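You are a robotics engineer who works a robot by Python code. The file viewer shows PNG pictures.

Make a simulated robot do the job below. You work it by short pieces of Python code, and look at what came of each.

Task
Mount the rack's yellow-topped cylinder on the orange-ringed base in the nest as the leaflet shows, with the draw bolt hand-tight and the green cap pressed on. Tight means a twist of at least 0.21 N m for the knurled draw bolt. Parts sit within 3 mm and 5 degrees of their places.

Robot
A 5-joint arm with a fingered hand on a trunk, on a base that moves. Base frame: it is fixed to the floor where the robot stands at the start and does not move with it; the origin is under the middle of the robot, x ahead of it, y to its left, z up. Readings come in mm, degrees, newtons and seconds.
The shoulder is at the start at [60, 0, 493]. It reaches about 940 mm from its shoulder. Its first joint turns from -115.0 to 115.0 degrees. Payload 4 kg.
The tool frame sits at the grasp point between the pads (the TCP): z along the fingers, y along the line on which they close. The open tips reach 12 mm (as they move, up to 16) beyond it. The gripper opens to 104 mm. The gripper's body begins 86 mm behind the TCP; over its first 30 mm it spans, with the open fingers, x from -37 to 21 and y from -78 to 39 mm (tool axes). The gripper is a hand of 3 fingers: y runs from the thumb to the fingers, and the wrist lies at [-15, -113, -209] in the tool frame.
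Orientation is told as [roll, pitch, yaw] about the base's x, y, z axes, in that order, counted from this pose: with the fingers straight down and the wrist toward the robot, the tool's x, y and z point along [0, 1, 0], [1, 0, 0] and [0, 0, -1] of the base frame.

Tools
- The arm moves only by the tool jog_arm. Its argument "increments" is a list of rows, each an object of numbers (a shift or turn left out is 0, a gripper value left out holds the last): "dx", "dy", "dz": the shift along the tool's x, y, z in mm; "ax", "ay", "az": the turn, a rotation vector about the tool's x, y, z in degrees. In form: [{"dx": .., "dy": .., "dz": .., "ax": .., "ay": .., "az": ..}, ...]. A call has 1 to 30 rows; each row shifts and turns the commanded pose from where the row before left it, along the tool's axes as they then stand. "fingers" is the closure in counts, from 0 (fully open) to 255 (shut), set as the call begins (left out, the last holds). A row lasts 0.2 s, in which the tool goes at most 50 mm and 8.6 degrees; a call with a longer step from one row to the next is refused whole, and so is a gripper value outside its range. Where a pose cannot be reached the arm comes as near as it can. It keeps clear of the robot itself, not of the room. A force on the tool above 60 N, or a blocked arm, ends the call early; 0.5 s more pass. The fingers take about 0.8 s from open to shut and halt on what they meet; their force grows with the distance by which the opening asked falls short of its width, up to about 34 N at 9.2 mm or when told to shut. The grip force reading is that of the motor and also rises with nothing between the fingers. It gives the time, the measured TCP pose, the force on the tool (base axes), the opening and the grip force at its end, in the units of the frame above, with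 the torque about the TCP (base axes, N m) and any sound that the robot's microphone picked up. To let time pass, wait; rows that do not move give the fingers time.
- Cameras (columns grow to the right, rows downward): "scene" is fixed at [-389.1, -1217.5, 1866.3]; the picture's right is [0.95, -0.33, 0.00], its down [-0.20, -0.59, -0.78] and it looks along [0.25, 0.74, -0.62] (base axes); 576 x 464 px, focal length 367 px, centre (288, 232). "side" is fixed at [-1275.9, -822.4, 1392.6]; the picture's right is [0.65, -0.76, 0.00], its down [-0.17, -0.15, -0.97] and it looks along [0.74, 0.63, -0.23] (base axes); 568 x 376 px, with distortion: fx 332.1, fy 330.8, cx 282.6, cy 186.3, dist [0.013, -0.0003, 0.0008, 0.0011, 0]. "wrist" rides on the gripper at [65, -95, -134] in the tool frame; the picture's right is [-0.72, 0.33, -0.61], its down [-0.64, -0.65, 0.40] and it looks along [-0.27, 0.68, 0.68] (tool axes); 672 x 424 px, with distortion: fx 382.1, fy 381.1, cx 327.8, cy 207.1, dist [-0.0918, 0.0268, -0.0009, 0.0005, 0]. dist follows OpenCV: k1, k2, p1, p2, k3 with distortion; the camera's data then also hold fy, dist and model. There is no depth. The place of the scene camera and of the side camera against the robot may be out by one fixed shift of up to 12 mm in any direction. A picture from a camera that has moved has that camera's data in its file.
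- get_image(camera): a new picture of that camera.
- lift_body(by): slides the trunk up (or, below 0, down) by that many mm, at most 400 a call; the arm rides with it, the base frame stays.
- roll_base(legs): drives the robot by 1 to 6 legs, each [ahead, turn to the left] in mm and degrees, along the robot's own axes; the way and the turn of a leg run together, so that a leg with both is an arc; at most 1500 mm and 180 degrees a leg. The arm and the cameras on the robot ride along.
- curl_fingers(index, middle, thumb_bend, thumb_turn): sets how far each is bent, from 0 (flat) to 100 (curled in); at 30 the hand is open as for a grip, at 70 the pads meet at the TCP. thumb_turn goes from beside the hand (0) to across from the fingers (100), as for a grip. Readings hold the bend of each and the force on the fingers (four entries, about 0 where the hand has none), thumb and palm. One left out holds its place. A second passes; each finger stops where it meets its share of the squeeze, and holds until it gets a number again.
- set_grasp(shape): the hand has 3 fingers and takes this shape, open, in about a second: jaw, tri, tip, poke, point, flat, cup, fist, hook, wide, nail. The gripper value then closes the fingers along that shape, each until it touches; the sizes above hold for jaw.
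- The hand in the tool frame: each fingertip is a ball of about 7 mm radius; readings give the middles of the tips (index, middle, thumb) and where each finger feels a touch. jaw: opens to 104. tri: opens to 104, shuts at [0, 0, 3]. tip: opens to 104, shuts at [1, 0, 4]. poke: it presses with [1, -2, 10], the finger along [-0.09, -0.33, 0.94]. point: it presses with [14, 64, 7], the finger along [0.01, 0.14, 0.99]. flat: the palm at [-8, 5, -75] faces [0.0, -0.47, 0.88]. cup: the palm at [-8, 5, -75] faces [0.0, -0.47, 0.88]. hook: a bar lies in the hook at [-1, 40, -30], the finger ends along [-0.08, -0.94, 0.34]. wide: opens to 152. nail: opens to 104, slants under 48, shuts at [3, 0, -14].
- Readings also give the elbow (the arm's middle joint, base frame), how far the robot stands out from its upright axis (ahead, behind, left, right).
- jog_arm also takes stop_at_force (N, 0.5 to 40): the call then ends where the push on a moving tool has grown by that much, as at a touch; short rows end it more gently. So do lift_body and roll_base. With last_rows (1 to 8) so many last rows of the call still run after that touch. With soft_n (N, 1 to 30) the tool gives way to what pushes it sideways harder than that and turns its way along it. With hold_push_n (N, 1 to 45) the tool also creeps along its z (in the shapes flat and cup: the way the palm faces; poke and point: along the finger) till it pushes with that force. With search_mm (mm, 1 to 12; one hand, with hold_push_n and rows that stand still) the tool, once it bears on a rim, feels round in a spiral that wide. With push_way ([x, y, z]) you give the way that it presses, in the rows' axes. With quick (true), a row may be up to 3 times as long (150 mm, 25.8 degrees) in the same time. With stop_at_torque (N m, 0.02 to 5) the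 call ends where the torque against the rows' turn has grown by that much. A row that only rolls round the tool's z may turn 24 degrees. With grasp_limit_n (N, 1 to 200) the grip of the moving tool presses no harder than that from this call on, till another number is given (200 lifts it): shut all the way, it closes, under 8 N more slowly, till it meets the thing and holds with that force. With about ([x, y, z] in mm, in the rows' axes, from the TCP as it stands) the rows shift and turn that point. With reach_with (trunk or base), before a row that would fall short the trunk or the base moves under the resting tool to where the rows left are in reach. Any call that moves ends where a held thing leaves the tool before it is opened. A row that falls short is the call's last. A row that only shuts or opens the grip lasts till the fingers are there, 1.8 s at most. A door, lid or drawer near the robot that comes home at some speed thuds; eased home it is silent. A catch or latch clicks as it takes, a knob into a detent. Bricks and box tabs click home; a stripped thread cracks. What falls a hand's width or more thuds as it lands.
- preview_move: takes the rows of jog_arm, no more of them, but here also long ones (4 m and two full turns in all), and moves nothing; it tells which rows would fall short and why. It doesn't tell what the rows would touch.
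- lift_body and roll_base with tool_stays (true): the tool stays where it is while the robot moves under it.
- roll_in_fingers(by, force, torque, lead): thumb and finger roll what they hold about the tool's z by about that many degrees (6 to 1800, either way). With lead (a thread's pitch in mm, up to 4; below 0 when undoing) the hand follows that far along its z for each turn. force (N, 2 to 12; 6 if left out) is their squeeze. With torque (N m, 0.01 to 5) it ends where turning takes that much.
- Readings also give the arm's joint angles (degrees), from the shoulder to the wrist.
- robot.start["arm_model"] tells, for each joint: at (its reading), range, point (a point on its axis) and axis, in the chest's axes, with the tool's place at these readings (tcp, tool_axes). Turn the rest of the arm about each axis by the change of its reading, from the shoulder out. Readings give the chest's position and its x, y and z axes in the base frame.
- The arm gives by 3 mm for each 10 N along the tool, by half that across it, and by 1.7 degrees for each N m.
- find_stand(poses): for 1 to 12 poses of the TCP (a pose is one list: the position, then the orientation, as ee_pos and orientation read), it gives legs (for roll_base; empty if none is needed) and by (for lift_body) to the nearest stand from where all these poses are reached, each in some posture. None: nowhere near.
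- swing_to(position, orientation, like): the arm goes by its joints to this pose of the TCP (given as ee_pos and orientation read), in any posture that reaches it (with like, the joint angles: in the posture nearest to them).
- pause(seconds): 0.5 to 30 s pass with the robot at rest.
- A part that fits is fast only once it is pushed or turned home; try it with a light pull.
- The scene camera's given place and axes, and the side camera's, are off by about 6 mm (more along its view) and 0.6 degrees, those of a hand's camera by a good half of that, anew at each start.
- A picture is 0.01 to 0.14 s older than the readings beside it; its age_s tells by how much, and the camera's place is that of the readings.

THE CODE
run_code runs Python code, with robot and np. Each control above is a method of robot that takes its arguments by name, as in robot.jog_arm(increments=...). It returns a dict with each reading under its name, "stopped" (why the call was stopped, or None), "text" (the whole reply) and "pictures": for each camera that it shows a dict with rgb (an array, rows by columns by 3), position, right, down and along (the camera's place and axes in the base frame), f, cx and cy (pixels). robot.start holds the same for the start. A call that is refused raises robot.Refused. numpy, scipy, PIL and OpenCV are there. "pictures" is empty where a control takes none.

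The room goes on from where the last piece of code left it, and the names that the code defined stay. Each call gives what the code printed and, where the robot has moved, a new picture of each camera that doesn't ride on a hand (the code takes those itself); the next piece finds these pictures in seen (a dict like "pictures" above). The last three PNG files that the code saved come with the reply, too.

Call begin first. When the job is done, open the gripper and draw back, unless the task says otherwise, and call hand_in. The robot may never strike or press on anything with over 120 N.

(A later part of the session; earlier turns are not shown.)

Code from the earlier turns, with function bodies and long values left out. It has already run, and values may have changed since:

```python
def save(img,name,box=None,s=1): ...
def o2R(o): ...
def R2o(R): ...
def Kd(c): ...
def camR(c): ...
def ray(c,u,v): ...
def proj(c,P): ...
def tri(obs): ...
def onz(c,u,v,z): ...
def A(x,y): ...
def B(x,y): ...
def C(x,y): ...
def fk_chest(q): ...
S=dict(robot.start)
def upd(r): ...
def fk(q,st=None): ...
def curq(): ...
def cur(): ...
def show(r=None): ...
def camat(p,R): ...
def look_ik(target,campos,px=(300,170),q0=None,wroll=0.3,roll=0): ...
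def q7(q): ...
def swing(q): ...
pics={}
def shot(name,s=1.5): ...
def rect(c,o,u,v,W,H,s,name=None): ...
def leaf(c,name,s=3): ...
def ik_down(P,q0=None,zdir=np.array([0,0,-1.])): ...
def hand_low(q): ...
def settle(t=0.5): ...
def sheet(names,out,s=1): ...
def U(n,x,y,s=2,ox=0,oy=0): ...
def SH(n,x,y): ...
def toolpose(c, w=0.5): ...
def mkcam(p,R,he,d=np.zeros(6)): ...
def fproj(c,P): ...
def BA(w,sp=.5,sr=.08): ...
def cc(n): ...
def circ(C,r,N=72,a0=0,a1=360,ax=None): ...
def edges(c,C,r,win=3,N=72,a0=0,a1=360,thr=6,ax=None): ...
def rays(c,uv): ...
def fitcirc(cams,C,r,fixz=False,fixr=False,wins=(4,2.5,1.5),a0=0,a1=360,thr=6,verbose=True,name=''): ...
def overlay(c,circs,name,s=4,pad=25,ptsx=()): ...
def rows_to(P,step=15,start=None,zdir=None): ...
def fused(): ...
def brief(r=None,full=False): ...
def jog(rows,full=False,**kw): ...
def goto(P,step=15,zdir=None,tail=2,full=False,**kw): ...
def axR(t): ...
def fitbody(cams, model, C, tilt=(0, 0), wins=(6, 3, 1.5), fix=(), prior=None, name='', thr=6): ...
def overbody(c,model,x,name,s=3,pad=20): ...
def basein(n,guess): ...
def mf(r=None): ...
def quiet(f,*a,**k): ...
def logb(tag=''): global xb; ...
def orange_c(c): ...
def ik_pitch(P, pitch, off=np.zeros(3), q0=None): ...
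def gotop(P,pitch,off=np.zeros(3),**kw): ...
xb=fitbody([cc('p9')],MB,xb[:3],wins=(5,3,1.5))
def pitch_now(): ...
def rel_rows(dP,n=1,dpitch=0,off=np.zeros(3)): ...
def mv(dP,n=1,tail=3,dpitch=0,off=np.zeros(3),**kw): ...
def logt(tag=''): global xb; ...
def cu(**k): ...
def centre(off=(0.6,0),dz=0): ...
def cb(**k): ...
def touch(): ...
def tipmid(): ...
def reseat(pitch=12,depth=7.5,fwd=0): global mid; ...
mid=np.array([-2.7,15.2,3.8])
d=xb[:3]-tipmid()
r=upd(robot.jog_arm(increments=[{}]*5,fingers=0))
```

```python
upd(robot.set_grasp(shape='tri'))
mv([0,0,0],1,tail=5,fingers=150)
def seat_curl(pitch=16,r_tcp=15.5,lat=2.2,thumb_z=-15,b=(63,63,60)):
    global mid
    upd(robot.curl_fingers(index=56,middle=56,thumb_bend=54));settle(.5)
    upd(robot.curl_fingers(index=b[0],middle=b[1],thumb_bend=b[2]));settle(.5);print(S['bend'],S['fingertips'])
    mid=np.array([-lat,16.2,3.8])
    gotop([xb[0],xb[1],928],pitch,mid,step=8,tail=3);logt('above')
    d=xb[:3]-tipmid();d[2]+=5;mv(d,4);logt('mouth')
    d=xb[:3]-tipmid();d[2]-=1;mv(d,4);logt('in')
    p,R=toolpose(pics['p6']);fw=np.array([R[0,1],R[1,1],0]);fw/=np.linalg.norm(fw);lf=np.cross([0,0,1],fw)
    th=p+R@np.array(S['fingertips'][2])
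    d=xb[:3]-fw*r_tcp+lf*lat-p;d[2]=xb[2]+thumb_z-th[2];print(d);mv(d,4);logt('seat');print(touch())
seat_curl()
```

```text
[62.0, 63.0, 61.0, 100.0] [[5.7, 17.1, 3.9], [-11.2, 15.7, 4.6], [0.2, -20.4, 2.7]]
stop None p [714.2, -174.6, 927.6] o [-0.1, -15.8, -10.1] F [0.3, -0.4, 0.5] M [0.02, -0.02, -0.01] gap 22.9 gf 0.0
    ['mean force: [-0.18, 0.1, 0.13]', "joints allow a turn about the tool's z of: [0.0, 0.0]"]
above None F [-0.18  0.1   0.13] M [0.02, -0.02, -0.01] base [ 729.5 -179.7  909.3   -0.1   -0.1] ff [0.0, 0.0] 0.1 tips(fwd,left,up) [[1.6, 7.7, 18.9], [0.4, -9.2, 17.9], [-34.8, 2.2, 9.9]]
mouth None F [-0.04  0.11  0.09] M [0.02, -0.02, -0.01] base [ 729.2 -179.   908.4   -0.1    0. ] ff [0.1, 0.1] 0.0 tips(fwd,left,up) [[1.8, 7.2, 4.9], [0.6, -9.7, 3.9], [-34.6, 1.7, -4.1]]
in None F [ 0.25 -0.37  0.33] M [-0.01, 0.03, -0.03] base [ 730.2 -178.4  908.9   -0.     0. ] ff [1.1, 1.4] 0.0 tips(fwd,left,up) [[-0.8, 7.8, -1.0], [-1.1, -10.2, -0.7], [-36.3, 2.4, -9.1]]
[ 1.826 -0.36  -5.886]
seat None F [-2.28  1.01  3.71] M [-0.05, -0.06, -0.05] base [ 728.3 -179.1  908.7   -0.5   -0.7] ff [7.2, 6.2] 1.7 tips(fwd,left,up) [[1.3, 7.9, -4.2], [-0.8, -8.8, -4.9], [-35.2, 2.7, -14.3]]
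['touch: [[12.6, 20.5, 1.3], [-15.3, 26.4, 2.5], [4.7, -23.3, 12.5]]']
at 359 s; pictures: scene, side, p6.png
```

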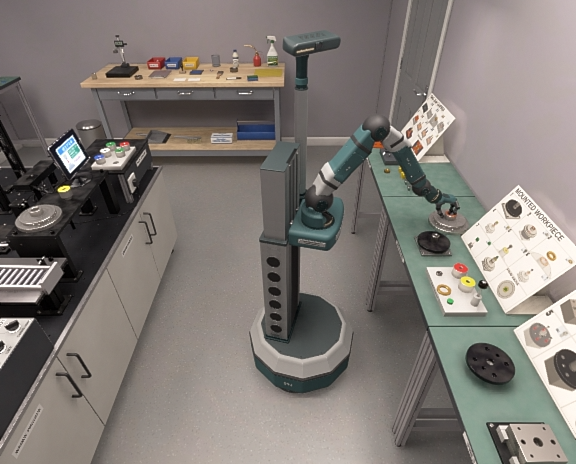

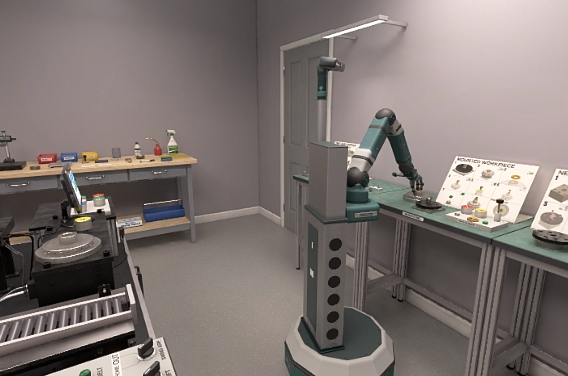

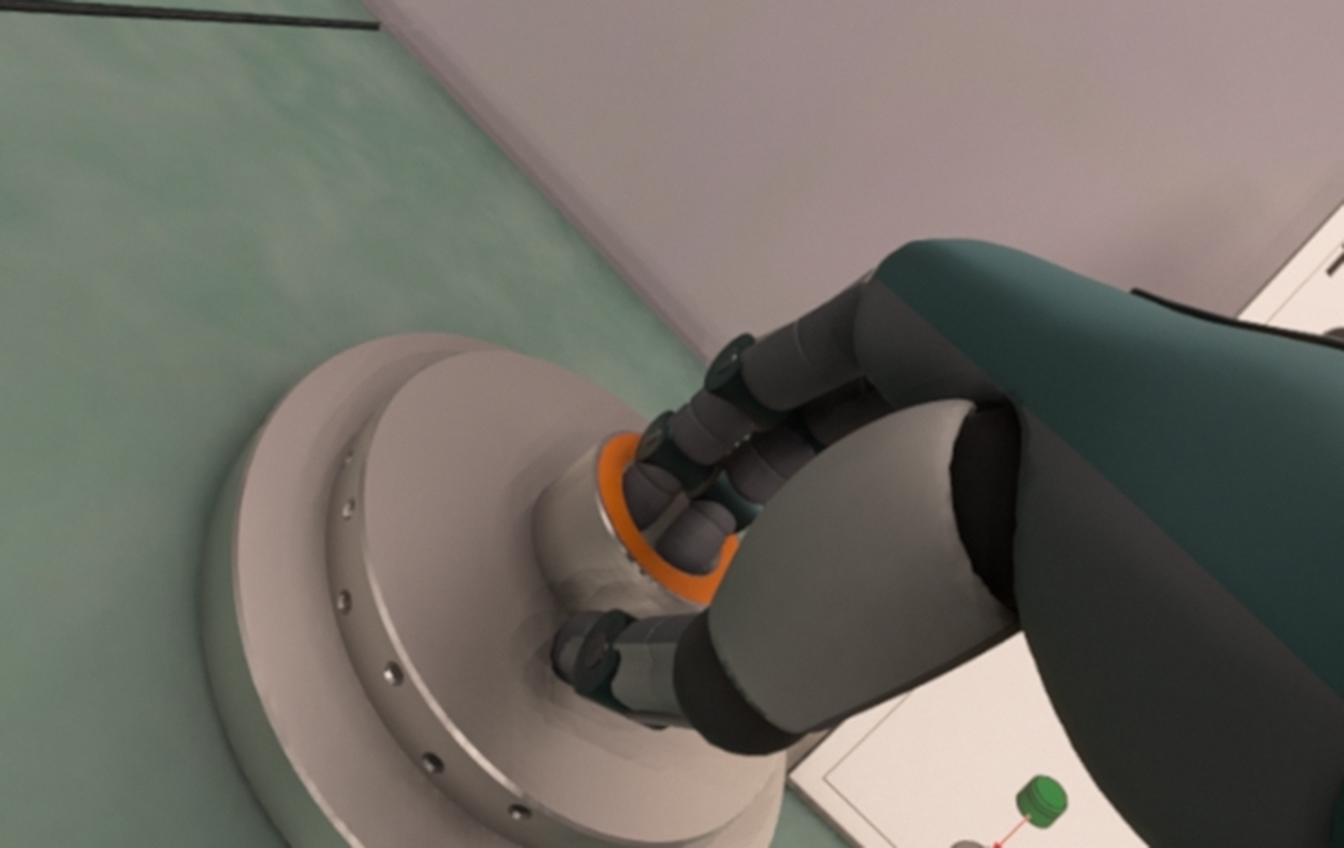

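```python
cu(index=66,middle=66,thumb_bend=65)
mv([0,0,-1.5],2);logt('down');print(touch())
cu(index=100,middle=100,thumb_bend=100);print(touch())
cu(index=100);print(touch())
```

```text
{'index': 66, 'middle': 66, 'thumb_bend': 65} None F [-0.92  0.2   1.84] M [-0.04, -0.03, 0.0] base [ 728.2 -178.7  909.2   -0.6   -0.4] ff [4.4, 4.4] 3.1 tips(fwd,left,up) [[-4.8, 6.9, -9.8], [-1.4, -7.9, -8.7], [-28.8, 2.6, -14.0]]
      [67.0, 66.0, 66.0, 100.0] 5.8
down None F [-4.5   0.38  4.44] M [0.04, -0.11, -0.02] base [ 728.5 -179.8  908.2   -0.4   -0.6] ff [13.1, 10.3] 2.0 tips(fwd,left,up) [[-3.2, 8.5, -6.4], [-3.1, -8.6, -8.3], [-28.9, 2.8, -14.0]]
['touch: [[11.7, 16.0, 0.9], [-15.8, 19.2, 2.0], [-0.8, -8.1, 5.3]]']
{'index': 100, 'middle': 100, 'thumb_bend': 100} None F [-0.52 -1.99  3.49] M [0.04, 0.07, 0.03] base [ 730.3 -179.9  908.5   -0.    -0.2] ff [13.8, 13.1] 18.6 tips(fwd,left,up) [[-5.0, 8.2, -7.2], [-5.4, -9.3, -8.1], [-27.9, 2.8, -14.4]]
      [70.0, 69.0, 67.0, 100.0] 22.8
['touch: [[10.3, 7.9, 1.4], [-15.1, 6.6, 2.1], [0.2, -9.3, 5.2]]']
{'index': 100} None F [ 0.54 -1.11  3.66] M [-0.01, 0.09, -0.01] base [ 730.4 -179.9  908.4   -0.    -0.3] ff [18.6, 15.7] 20.4 tips(fwd,left,up) [[-6.2, 9.3, -7.1], [-5.2, -9.6, -8.0], [-27.5, 4.5, -13.6]]
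      [70.0, 70.0, 67.0, 100.0] 27.4
['touch: [[10.1, 7.9, 2.0], [-14.0, 6.8, 1.7], [1.3, -8.7, 5.3]]']
at 365 s; pictures: scene, side, p6.png
```

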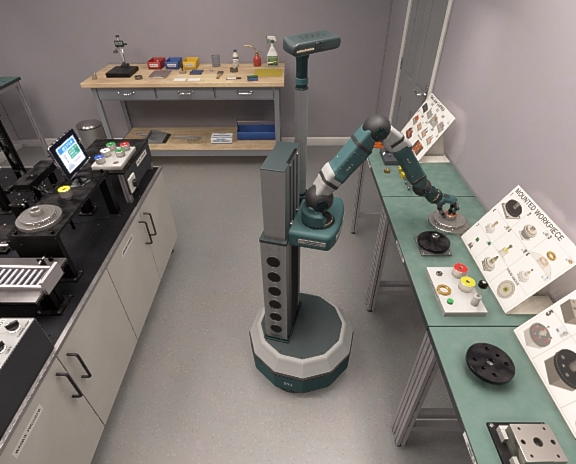

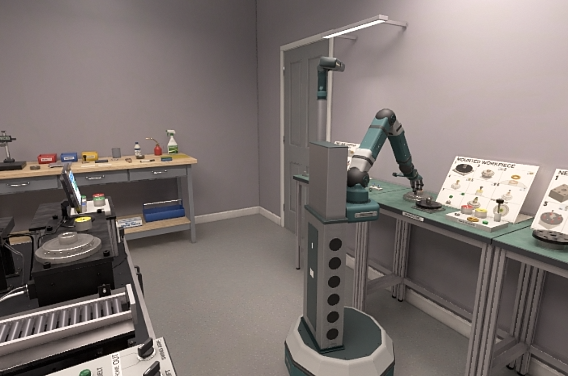

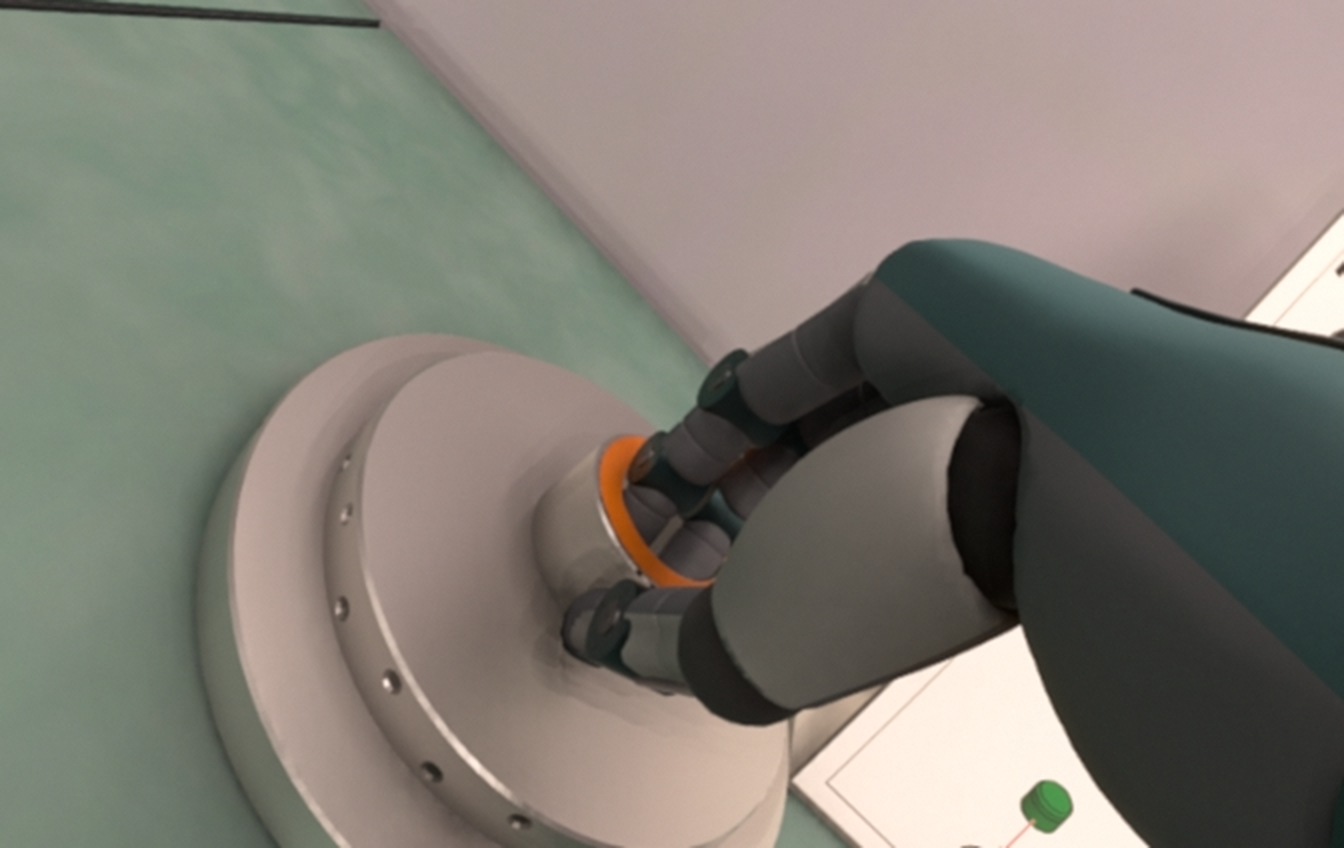

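```python
def cq(**k):
    upd(robot.curl_fingers(**k));a=list(S['finger forces']);settle(.5);print(k,a[:2],a[4],'->',S['finger forces'][:2],S['finger forces'][4],S['bend'],'F',mf(),S['fingertips'])
cq(middle=100);cq(index=100);cq(thumb_bend=100);cq(index=100);cq(middle=100)
mv([-2.5,.4,0],2);logt('back')
cq(thumb_bend=100);cq(thumb_bend=100)
logt()
```

```text
{'middle': 100} [33.1, 32.0] 25.9 -> [34.1, 30.9] 26.0 [70.0, 70.0, 67.0, 100.0] F [ 2.35 -4.34  3.54] [[5.3, 10.1, 2.0], [-11.1, 7.9, 1.8], [0.6, -13.9, 3.7]]
{'index': 100} [27.1, 27.0] 27.6 -> [27.1, 27.1] 27.6 [71.0, 70.0, 67.0, 100.0] F [ 2.45 -3.28  3.12] [[5.1, 9.0, 0.5], [-11.3, 7.8, 2.9], [0.1, -13.4, 3.4]]
{'thumb_bend': 100} [27.1, 27.3] 28.2 -> [27.0, 27.2] 28.2 [71.0, 70.0, 68.0, 100.0] F [ 3.   -2.82  3.8 ] [[5.1, 9.0, 0.5], [-11.3, 7.8, 2.9], [0.8, -15.3, 4.4]]
{'index': 100} [12.4, 15.3] 24.8 -> [12.4, 15.5] 24.7 [71.0, 71.0, 68.0, 100.0] F [2.82 0.89 3.34] [[2.0, 7.0, 1.4], [-11.9, 8.2, 1.0], [-1.1, -13.7, 4.7]]
{'middle': 100} [13.4, 14.5] 25.5 -> [13.5, 14.3] 25.5 [71.0, 71.0, 67.0, 100.0] F [2.4  0.2  3.37] [[2.5, 7.2, 0.6], [-9.9, 7.7, 1.1], [0.4, -14.0, 4.1]]
back None F [ 8.78 -0.86  2.18] M [0.02, 0.24, 0.11] base [ 728.8 -179.3  909.5   -0.3   -0.4] ff [15.6, 16.2] 20.9 tips(fwd,left,up) [[-6.4, 5.5, -6.8], [-5.5, -7.9, -7.2], [-27.3, 3.6, -15.2]]
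{'thumb_bend': 100} [38.5, 30.8] 24.3 -> [38.7, 31.1] 24.2 [71.0, 71.0, 67.0, 100.0] F [ 8.88 -5.11  2.07] [[6.9, 9.1, 0.7], [-9.9, 8.0, 1.7], [2.0, -14.3, 3.1]]
{'thumb_bend': 100} [38.4, 30.4] 24.5 -> [38.6, 30.5] 24.6 [71.0, 71.0, 67.0, 100.0] F [ 9.07 -5.12  2.42] [[7.3, 8.4, 1.0], [-9.9, 8.0, 1.7], [2.0, -14.3, 3.1]]
 None F [ 9.07 -5.12  2.42] M [0.17, 0.23, -0.09] base [ 728.5 -178.8  909.7   -0.5   -0.6] ff [38.6, 30.5] 24.6 tips(fwd,left,up) [[-5.9, 8.4, -6.5], [-6.0, -8.8, -7.5], [-27.3, 3.2, -14.5]]
at 376 s; pictures: scene, side, p6.png
```

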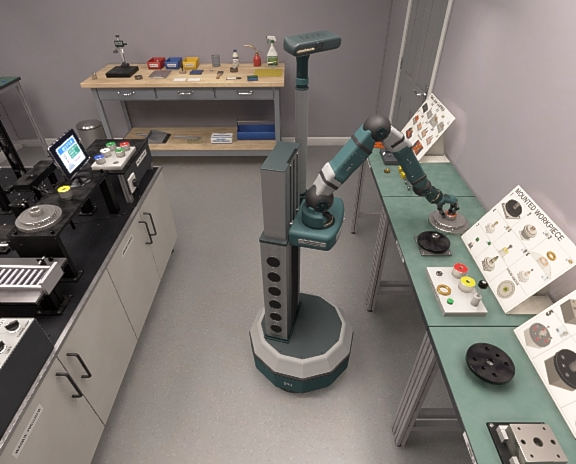

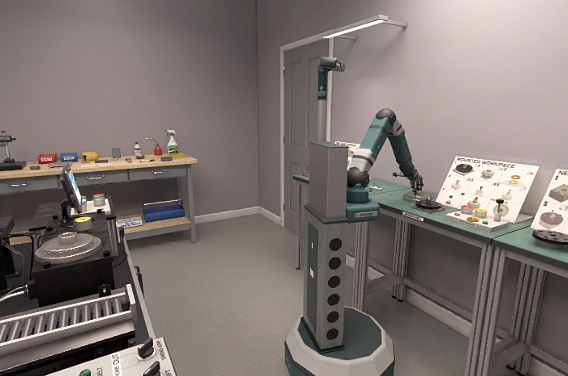

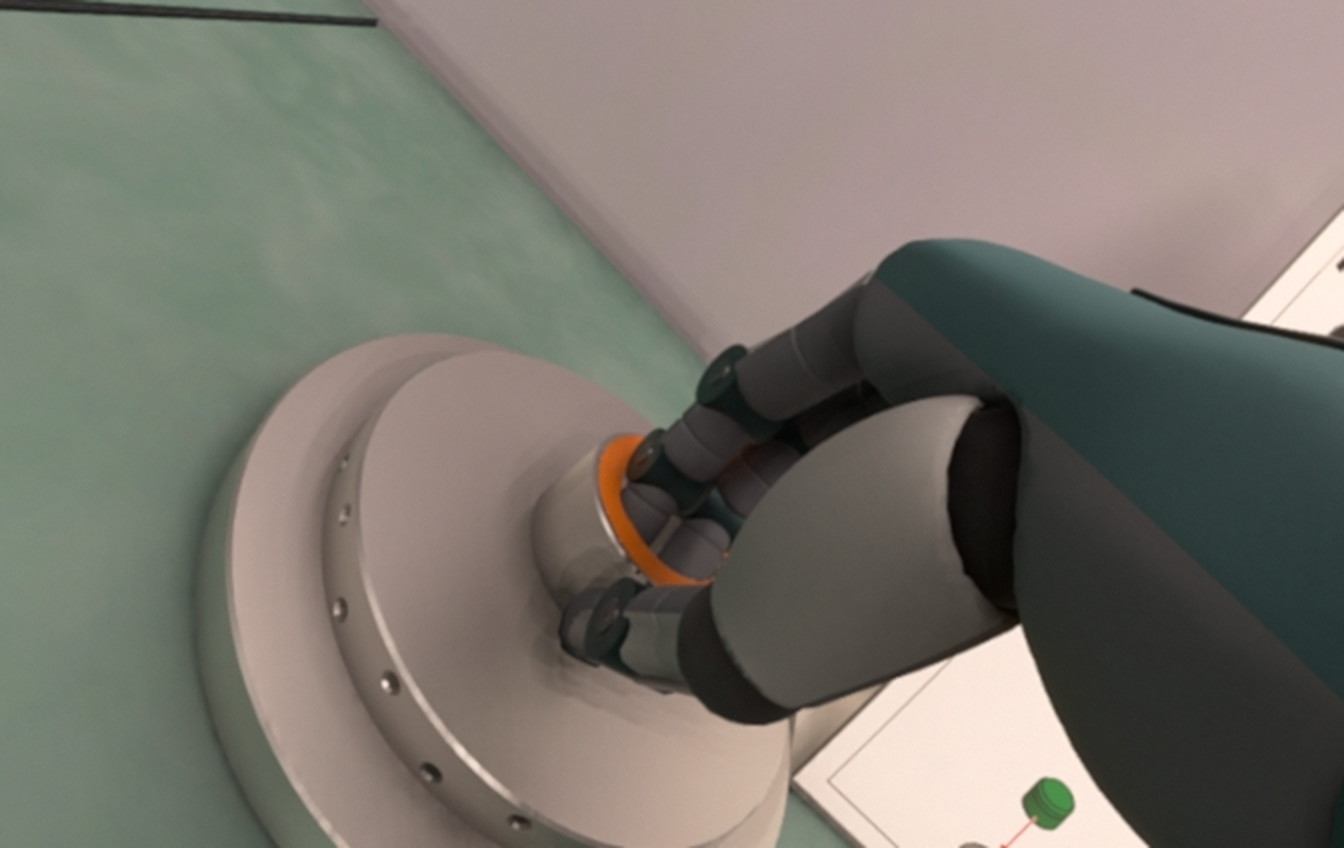

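```python
for i in range(6):
    f=mf();mv([np.clip(f[0]*.25,-2,2),np.clip(f[1]*.25,-1.5,1.5),1.8],2);logt(i)
    if mf()[2]<-11: break
```

```text
0 None F [ 4.19 -3.26  0.06] M [0.14, 0.22, -0.1] base [ 728.2 -178.8  909.5   -0.7   -0.7] ff [36.3, 28.4] 26.2 tips(fwd,left,up) [[-5.0, 8.3, -6.8], [-5.2, -8.9, -7.8], [-26.4, 3.0, -14.6]]
1 None F [ 3.98 -2.91 -3.33] M [0.19, 0.22, -0.09] base [ 728.4 -178.3  908.2   -0.5   -0.6] ff [34.9, 27.2] 24.7 tips(fwd,left,up) [[-5.1, 8.2, -6.2], [-5.3, -9.0, -7.1], [-27.4, 3.0, -15.1]]
2 None F [ 2.09 -0.08 -6.65] M [0.18, 0.25, -0.03] base [ 729.2 -179.4  909.5   -0.4   -0.7] ff [31.6, 25.8] 25.7 tips(fwd,left,up) [[-6.5, 7.4, -5.6], [-5.9, -9.3, -6.4], [-27.2, 2.9, -14.3]]
3 None F [  1.41   0.13 -10.89] M [0.18, 0.28, -0.06] base [ 728.1 -179.2  910.    -0.5   -0.9] ff [29.4, 24.2] 25.1 tips(fwd,left,up) [[-5.1, 8.8, -5.0], [-5.0, -9.5, -6.1], [-26.4, 2.8, -13.6]]
4 None F [ -0.01  -0.39 -11.84] M [0.15, 0.25, -0.02] base [ 727.5 -178.4  909.7   -1.    -0.9] ff [28.2, 22.5] 25.1 tips(fwd,left,up) [[-4.9, 6.9, -4.6], [-3.5, -9.6, -6.2], [-26.9, 3.2, -13.6]]
at 382 s; pictures: scene, side, p6.png
```

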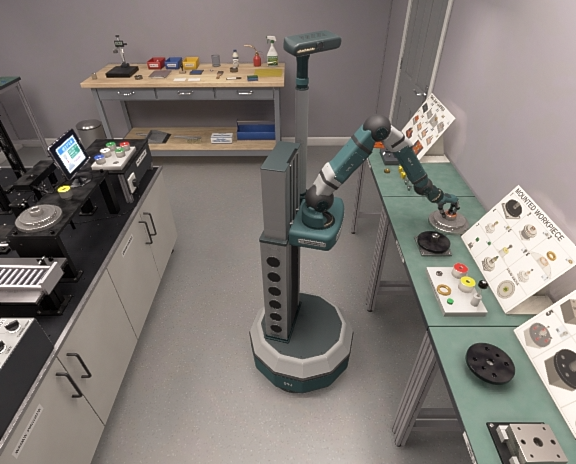

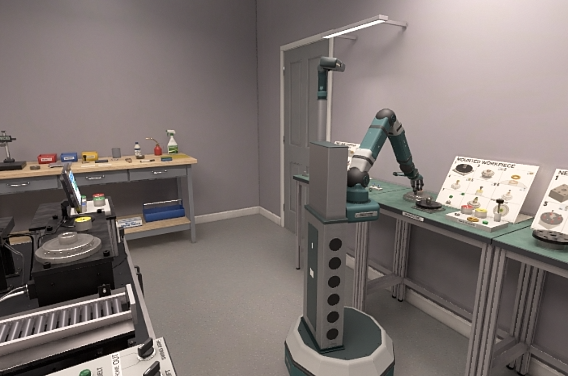

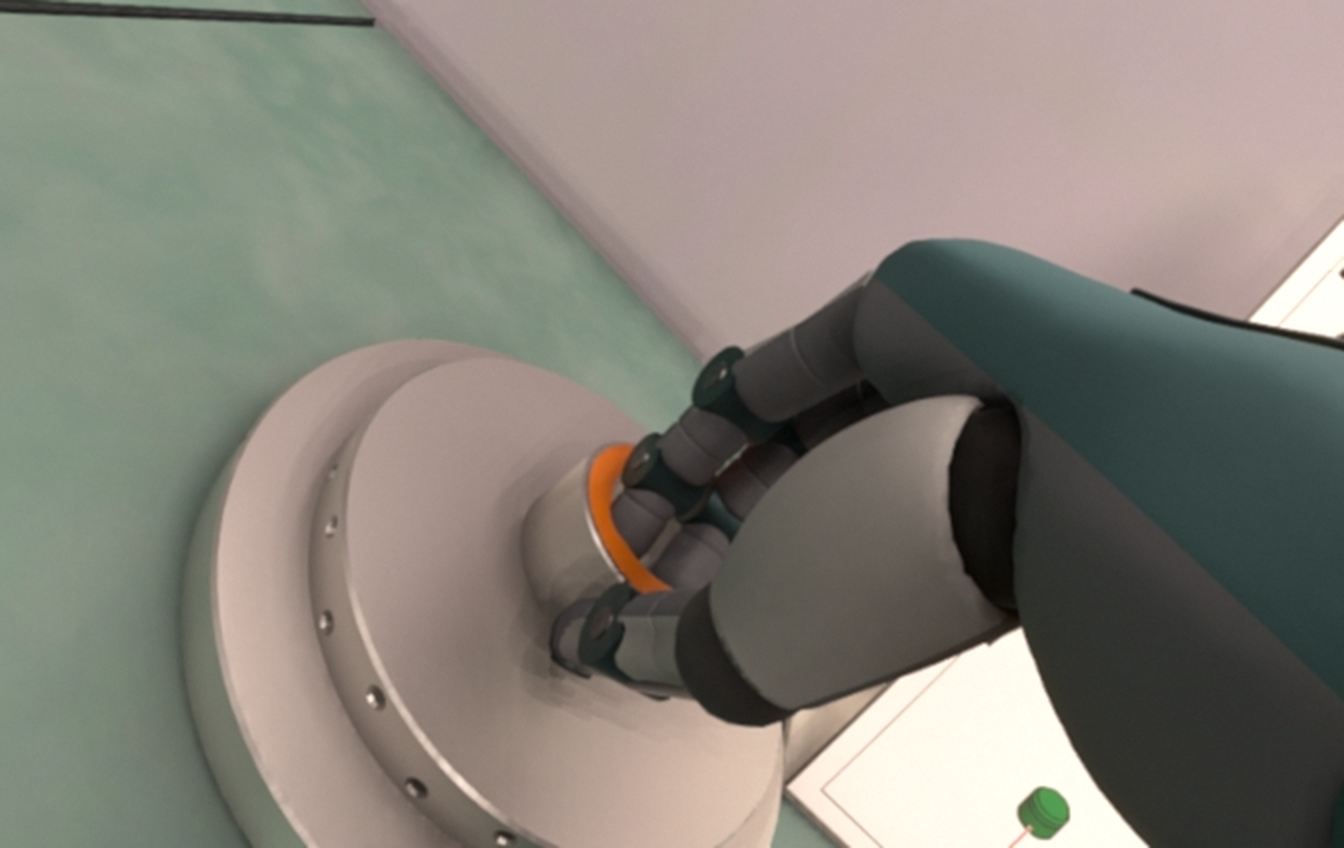

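```python
cq(thumb_bend=100);logt()
cq(middle=100);logt()
```

```text
{'thumb_bend': 100} [28.9, 23.1] 26.7 -> [28.8, 23.0] 26.6 [72.0, 71.0, 69.0, 100.0] F [ -0.46  -1.35 -11.91] [[6.4, 6.2, -0.2], [-10.2, 7.2, 1.5], [3.4, -17.0, 3.5]]
 None F [ -0.46  -1.35 -11.91] M [0.13, 0.24, 0.03] base [ 727.4 -178.4  909.7   -0.9   -0.9] ff [28.8, 23.0] 26.6 tips(fwd,left,up) [[-4.9, 7.0, -4.5], [-3.5, -9.6, -6.1], [-26.5, 4.1, -13.9]]
{'middle': 100} [31.8, 26.2] 27.2 -> [31.8, 26.0] 27.1 [72.0, 71.0, 69.0, 100.0] F [ -0.09  -2.25 -12.16] [[6.4, 6.2, -0.2], [-10.2, 7.2, 1.5], [3.4, -17.0, 3.5]]
 None F [ -0.09  -2.25 -12.16] M [0.16, 0.24, 0.0] base [ 727.3 -178.4  909.8   -0.9   -0.8] ff [31.8, 26.0] 27.1 tips(fwd,left,up) [[-4.6, 7.2, -4.5], [-3.2, -9.4, -6.2], [-26.2, 4.3, -13.9]]
at 385 s; pictures: scene, side, p6.png
```

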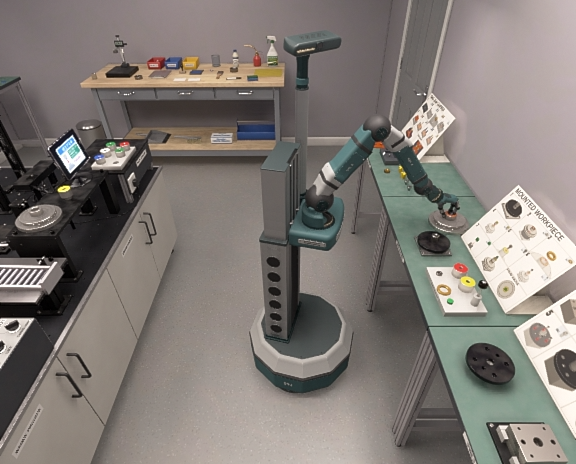

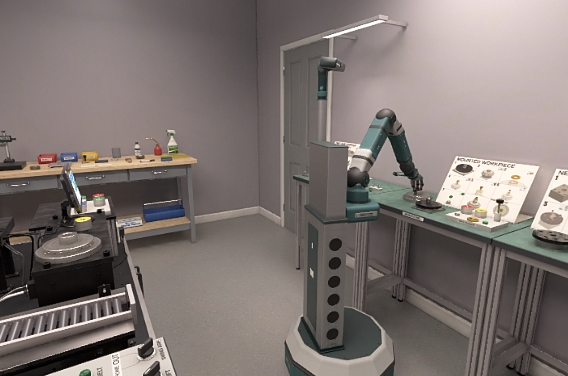

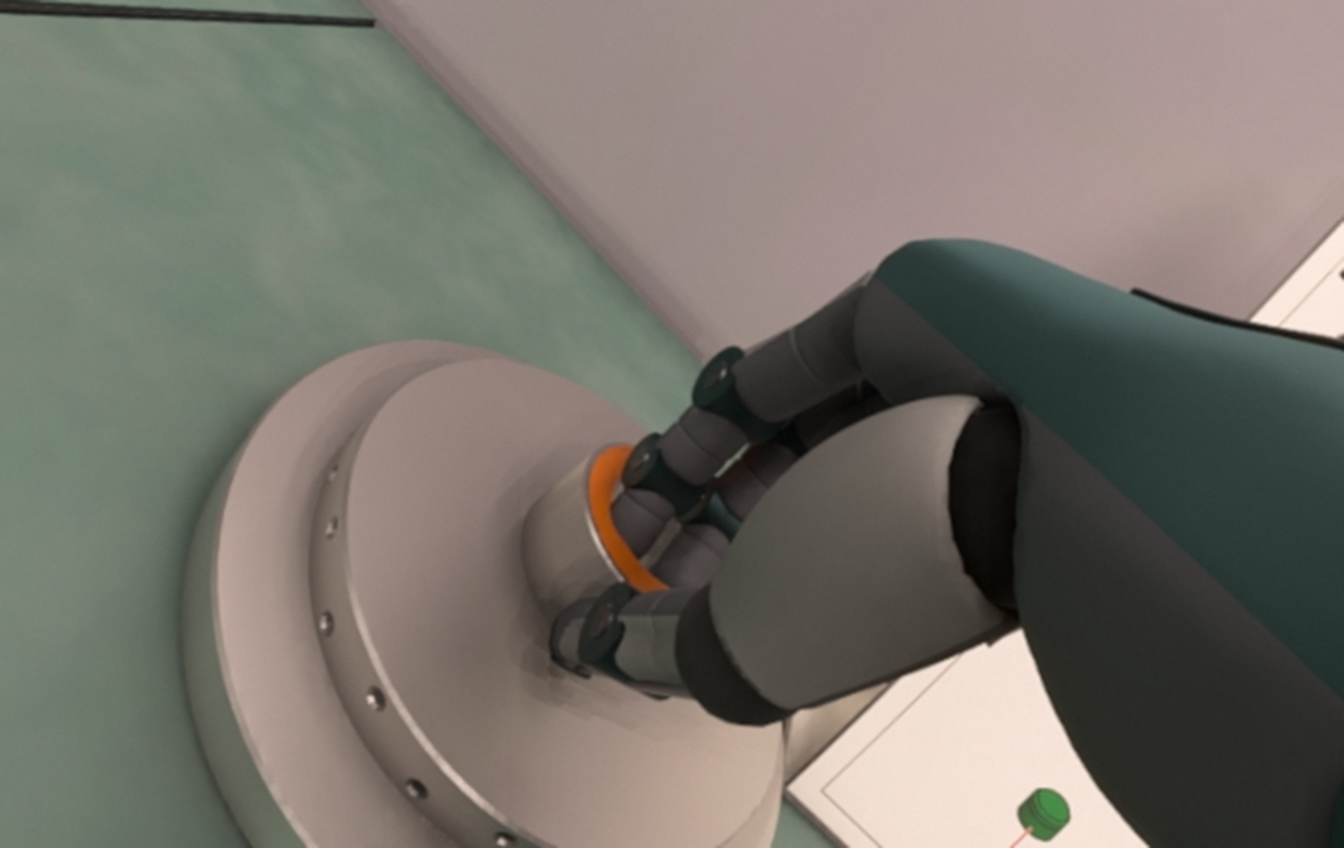

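```python
def tot(): return S['finger forces'][0]+S['finger forces'][1]+S['finger forces'][4]
for k in ('thumb_bend','middle','thumb_bend','middle'):
    t0=tot();cq(**{k:100})
    if tot()>100 or tot()<t0-3: break
logt()
```

```text
{'thumb_bend': 100} [31.4, 25.7] 26.1 -> [31.5, 25.8] 26.1 [72.0, 71.0, 69.0, 100.0] F [  0.69  -2.26 -11.55] [[6.4, 6.2, -0.2], [-10.2, 5.6, 0.9], [3.4, -17.0, 3.5]]
{'middle': 100} [34.0, 29.3] 26.2 -> [34.5, 28.9] 26.2 [72.0, 71.0, 69.0, 100.0] F [  1.36  -2.75 -11.43] [[6.4, 6.2, -0.2], [-10.2, 5.6, 0.9], [3.4, -17.0, 3.5]]
{'thumb_bend': 100} [33.4, 28.1] 25.6 -> [33.4, 28.0] 25.6 [72.0, 71.0, 69.0, 100.0] F [  1.42  -2.33 -11.15] [[7.3, 5.0, 0.0], [-10.2, 5.6, 0.9], [2.9, -17.5, 4.8]]
{'middle': 100} [17.8, 15.7] 23.1 -> [14.5, 14.0] 22.3 [72.0, 72.0, 69.0, 100.0] F [  0.3    1.13 -10.37] [[5.9, 5.1, 0.3], [-9.2, 5.9, -0.6], [2.9, -16.3, 4.3]]
 None F [  0.3    1.13 -10.37] M [0.08, 0.24, 0.05] base [ 727.7 -178.5  909.2    0.1   -0.3] ff [14.5, 14.0] 22.3 tips(fwd,left,up) [[-5.8, 7.1, -4.1], [-5.3, -8.0, -3.0], [-25.4, 4.1, -13.5]]
at 390 s; pictures: scene, side, p6.png
```

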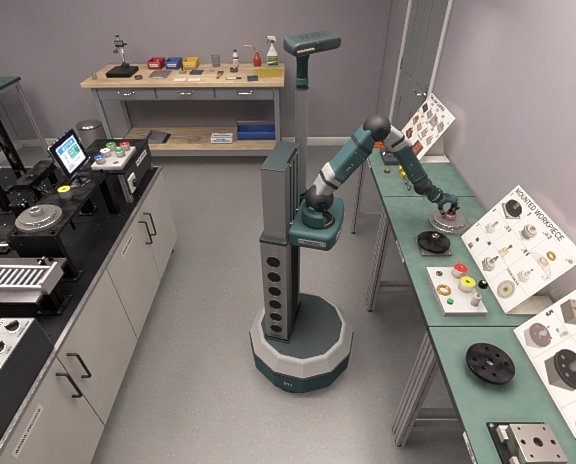

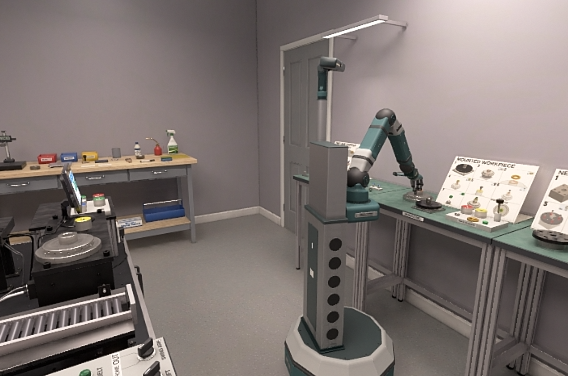

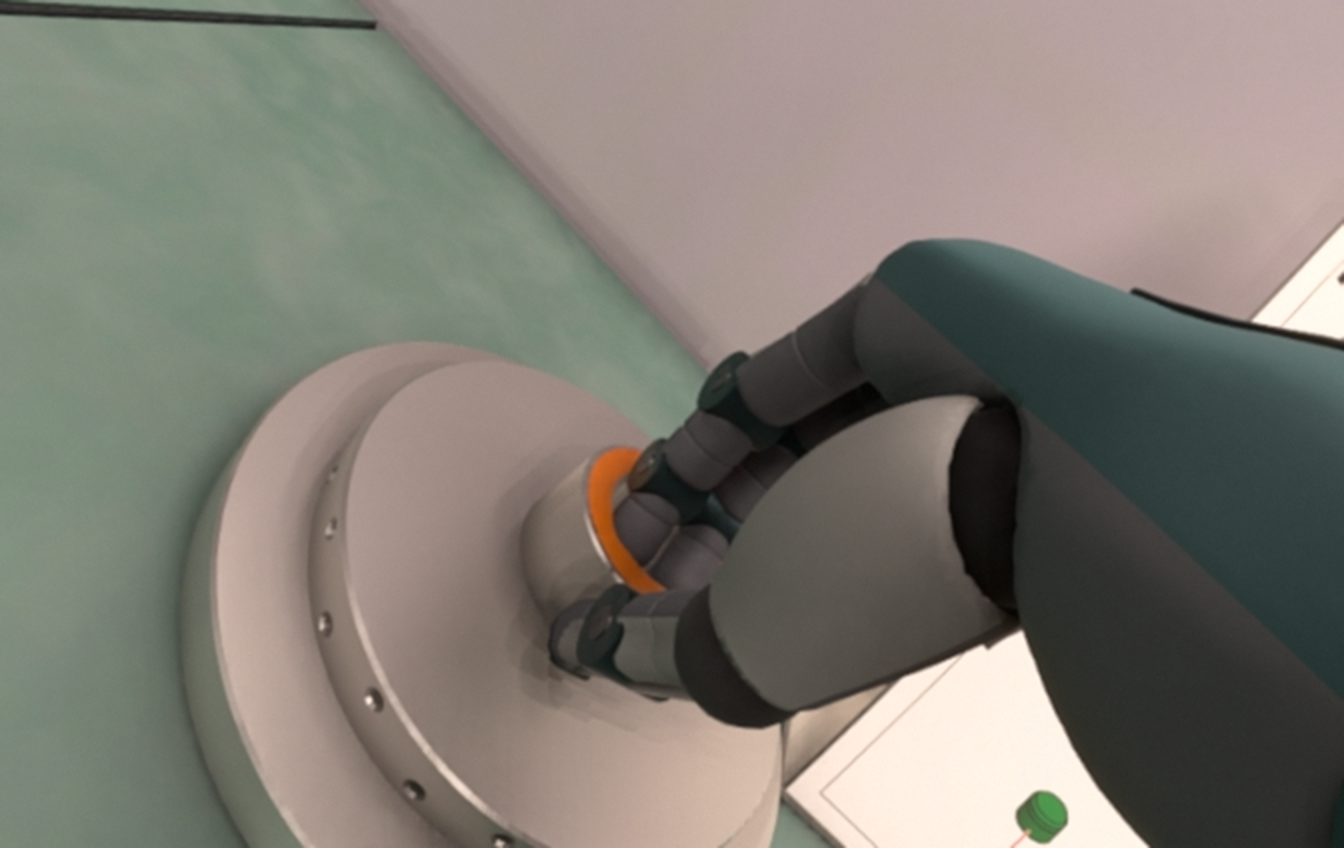

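```python
for i in range(4):
    mv([0,0,-2.5],2)
    if mf()[2]>-1: break
logt('unloaded')
th=np.array(S['fingertips'][2])
mv([0,0,-3],4,dpitch=-5,off=th);logt('lean')
for i in range(3):
    f=mf()
    if f[2]>14: break
    mv([np.clip(f[0]*.25,-2,2),np.clip(f[1]*.25,-1.5,1.5),-2],2);logt('down');print(touch())
```

```text
unloaded None F [-0.71  0.95  0.55] M [0.1, 0.27, 0.09] base [ 728.2 -178.5  909.    -0.1   -0.3] ff [16.1, 16.5] 26.0 tips(fwd,left,up) [[-5.8, 7.2, -4.9], [-5.9, -7.5, -4.4], [-25.4, 4.2, -14.3]]
lean None F [-0.52  1.17  8.71] M [0.01, 0.1, 0.07] base [ 728.2 -178.5  909.9    0.1   -0.3] ff [17.2, 21.5] 25.6 tips(fwd,left,up) [[-5.8, 7.6, -4.5], [-5.2, -7.3, -5.4], [-25.5, 4.4, -14.2]]
down None F [-1.01  2.88 12.74] M [0.04, 0.14, 0.11] base [ 728.2 -178.3  909.7    0.1   -0.4] ff [17.5, 23.2] 26.7 tips(fwd,left,up) [[-6.6, 7.3, -5.7], [-5.0, -7.2, -5.6], [-25.3, 4.4, -14.4]]
['touch: [[8.1, 2.2, -1.0], [-13.5, 1.0, 1.8], [2.3, -13.1, 5.0]]']
down None F [ 0.47  0.03 13.85] M [-0.01, 0.11, 0.08] base [ 728.3 -178.2  909.6    0.1   -0.3] ff [19.0, 22.1] 26.1 tips(fwd,left,up) [[-5.8, 7.8, -5.6], [-5.1, -7.2, -5.7], [-25.5, 4.5, -14.5]]
['touch: [[7.5, 2.0, -1.1], [-13.7, 0.8, 2.2], [2.2, -12.8, 5.3]]']
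down None F [-0.05 -0.56 17.38] M [0.01, 0.13, 0.09] base [ 728.2 -178.7  909.7    0.1   -0.3] ff [19.9, 23.5] 26.9 tips(fwd,left,up) [[-6.1, 8.0, -5.7], [-5.5, -7.0, -5.8], [-25.8, 4.6, -14.7]]
['touch: [[7.5, 1.7, -1.1], [-13.0, 0.8, 1.9], [2.6, -12.1, 4.8]]']
at 398 s; pictures: scene, side, p6.png
```

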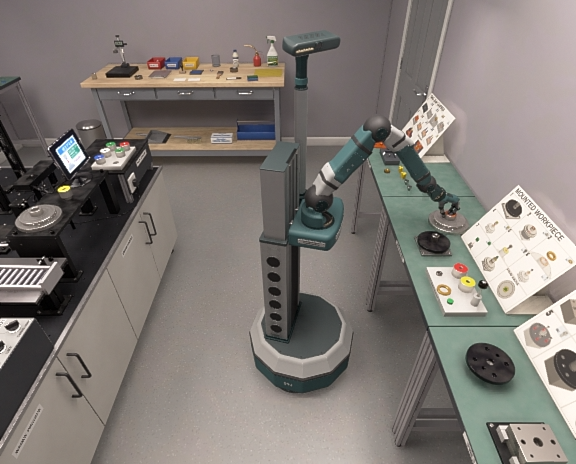

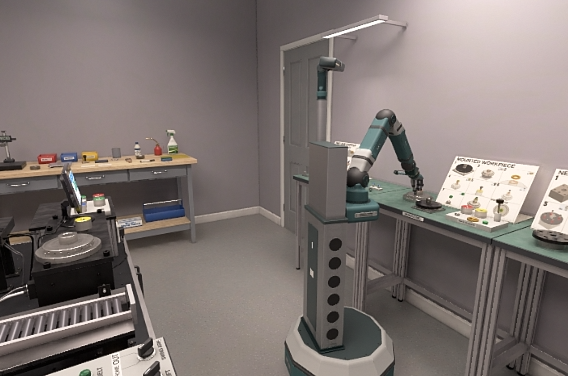

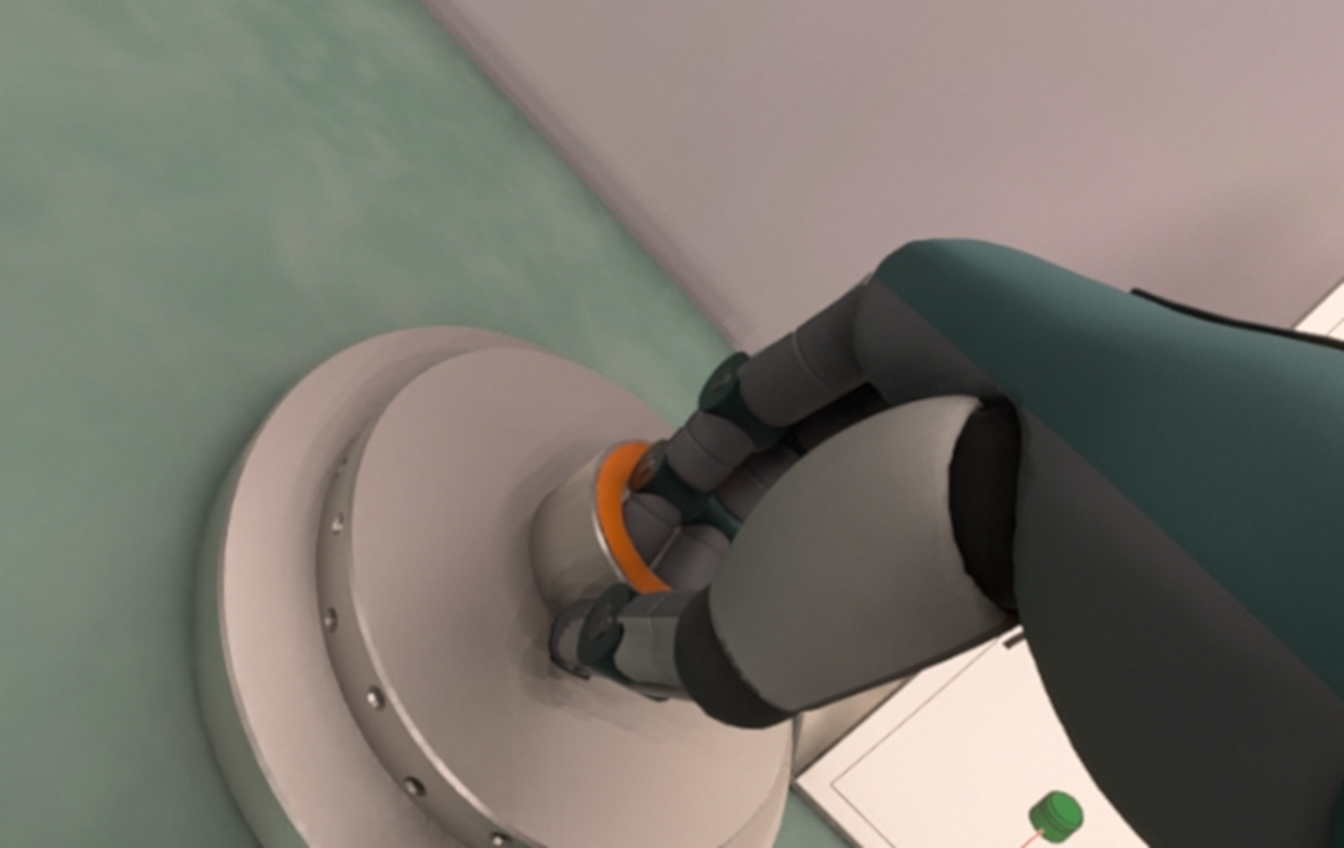

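```python
th=np.array(S['fingertips'][2])
mv([0,0,0],4,dpitch=-5,off=th);logt('lean');print(touch(),pitch_now())
for i in range(5):
    f=mf()
    if f[2]<4: break
    mv([np.clip(f[0]*.25,-2,2),np.clip(f[1]*.25,-1.5,1.5),3],2);logt('up')
print(touch())
```

```text
lean None F [-0.13  9.16 19.65] M [-0.23, -0.28, -0.04] base [ 728.4 -177.9  909.6   -0.    -0.1] ff [38.8, 77.0] 25.4 tips(fwd,left,up) [[-6.9, 7.9, -4.6], [-7.5, -7.5, -6.3], [-27.5, 4.6, -14.4]]
['touch: [[9.1, 1.9, 1.6], [-12.3, -0.5, 3.1], [2.3, -12.9, 5.1]]'] 7.0
up None F [ 1.35  8.5  13.95] M [-0.19, -0.25, -0.03] base [ 728.4 -177.9  909.6   -0.1   -0.1] ff [38.8, 71.4] 24.3 tips(fwd,left,up) [[-7.0, 7.9, -4.5], [-7.6, -7.5, -6.3], [-27.1, 4.9, -13.0]]
up None F [3.24 2.63 7.82] M [-0.17, -0.25, -0.06] base [ 728.3 -178.9  909.4   -0.    -0. ] ff [38.7, 66.0] 22.2 tips(fwd,left,up) [[-6.8, 7.9, -5.5], [-7.0, -6.5, -5.2], [-28.3, 4.8, -13.2]]
up None F [ 0.55 -0.3   3.34] M [-0.22, -0.25, -0.03] base [ 728.5 -178.1  910.1   -0.    -0.3] ff [37.7, 60.9] 22.5 tips(fwd,left,up) [[-6.3, 7.9, -5.2], [-6.7, -7.4, -5.8], [-27.8, 4.9, -12.8]]
['touch: [[10.2, 1.8, 2.1], [-12.5, -1.4, 2.8], [2.1, -12.8, 5.3]]']
at 403 s; pictures: scene, side, p6.png
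```

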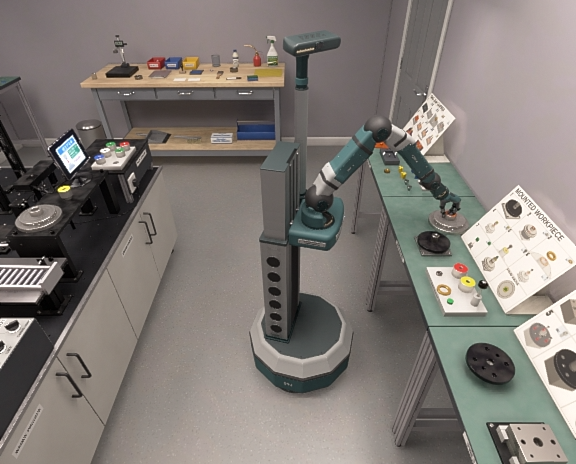

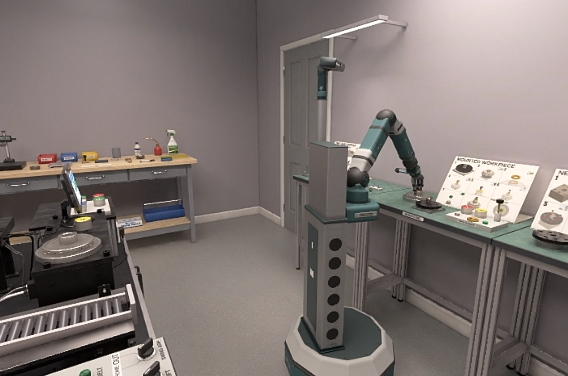

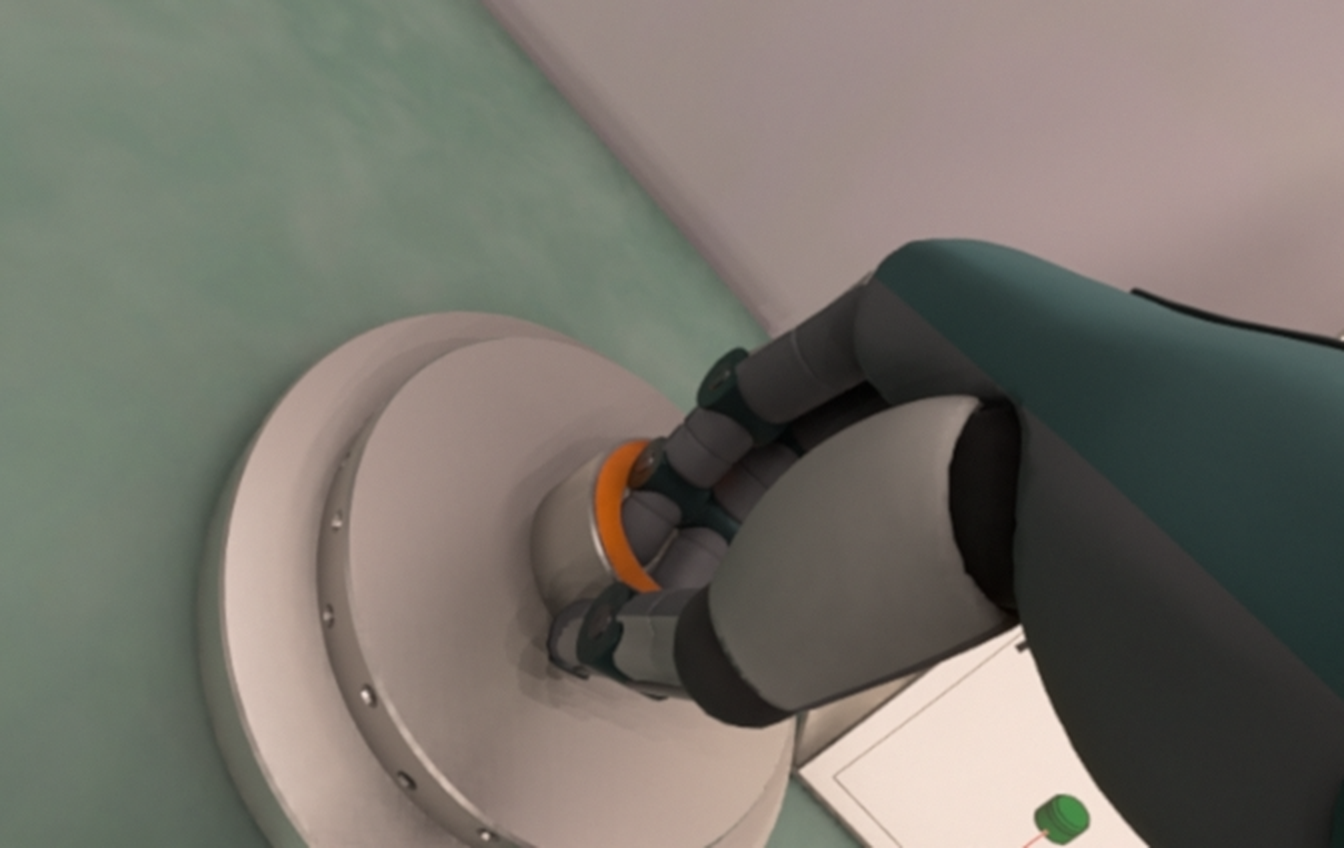

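```python
for i in range(8):
    f=mf();mv([np.clip(f[0]*.25,-2,2),np.clip(f[1]*.25,-1.5,1.5),2.5 if f[2]>-12 else 1.5],2);logt(i)
    if xb[2]>912.5: break
```

```text
0 None F [ 0.87 -1.82 -0.31] M [-0.21, -0.25, -0.06] base [ 728.  -178.1  908.5   -0.1   -0.4] ff [37.5, 58.5] 22.0 tips(fwd,left,up) [[-6.0, 8.2, -4.7], [-6.6, -7.4, -5.8], [-27.8, 4.8, -12.7]]
1 None F [-0.82 -2.62 -4.18] M [-0.17, -0.22, -0.04] base [ 728.  -178.9  908.9   -0.1   -0.3] ff [36.3, 55.3] 22.3 tips(fwd,left,up) [[-6.5, 7.8, -5.9], [-7.1, -7.7, -5.4], [-27.8, 4.9, -12.4]]
2 None F [ 1.31 -3.75 -8.32] M [-0.18, -0.17, 0.02] base [ 728.7 -178.3  909.2   -0.1   -0.4] ff [36.3, 52.5] 21.0 tips(fwd,left,up) [[-5.2, 8.0, -5.2], [-6.1, -7.2, -5.4], [-28.0, 4.9, -12.2]]
3 None F [ -0.93  -0.84 -13.22] M [-0.04, -0.11, -0.05] base [ 729.8 -178.7  909.2    0.1    0.1] ff [35.5, 50.1] 22.0 tips(fwd,left,up) [[-5.2, 8.1, -5.1], [-7.8, -7.3, -5.5], [-27.3, 3.8, -13.7]]
4 None F [ -0.28  -0.19 -15.57] M [0.02, -0.02, -0.05] base [ 730.8 -179.5  911.1    0.2    0.9] ff [35.0, 43.3] 21.2 tips(fwd,left,up) [[-5.1, 8.0, -4.9], [-7.0, -7.7, -5.2], [-27.1, 3.8, -13.7]]
5 None F [  1.03  -0.41 -16.78] M [0.05, 0.02, -0.04] base [ 730.8 -178.1  911.    -0.1    1.3] ff [34.6, 41.1] 21.1 tips(fwd,left,up) [[-5.0, 8.0, -4.7], [-6.9, -7.7, -5.1], [-27.1, 4.6, -13.4]]
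6 None F [ -0.56  -0.14 -16.18] M [0.03, 0.1, -0.01] base [ 730.6 -178.   911.9   -0.2    2. ] ff [33.5, 39.1] 22.1 tips(fwd,left,up) [[-5.2, 7.9, -4.6], [-7.1, -7.8, -5.0], [-27.1, 4.6, -13.6]]
7 None F [ -0.07  -0.14 -17.57] M [0.08, 0.15, -0.04] base [ 731.6 -177.6  913.5   -0.4    3.1] ff [31.6, 36.7] 22.6 tips(fwd,left,up) [[-5.7, 8.4, -4.3], [-7.3, -8.0, -4.8], [-27.2, 4.4, -13.6]]
at 412 s; pictures: scene, side, p6.png
```

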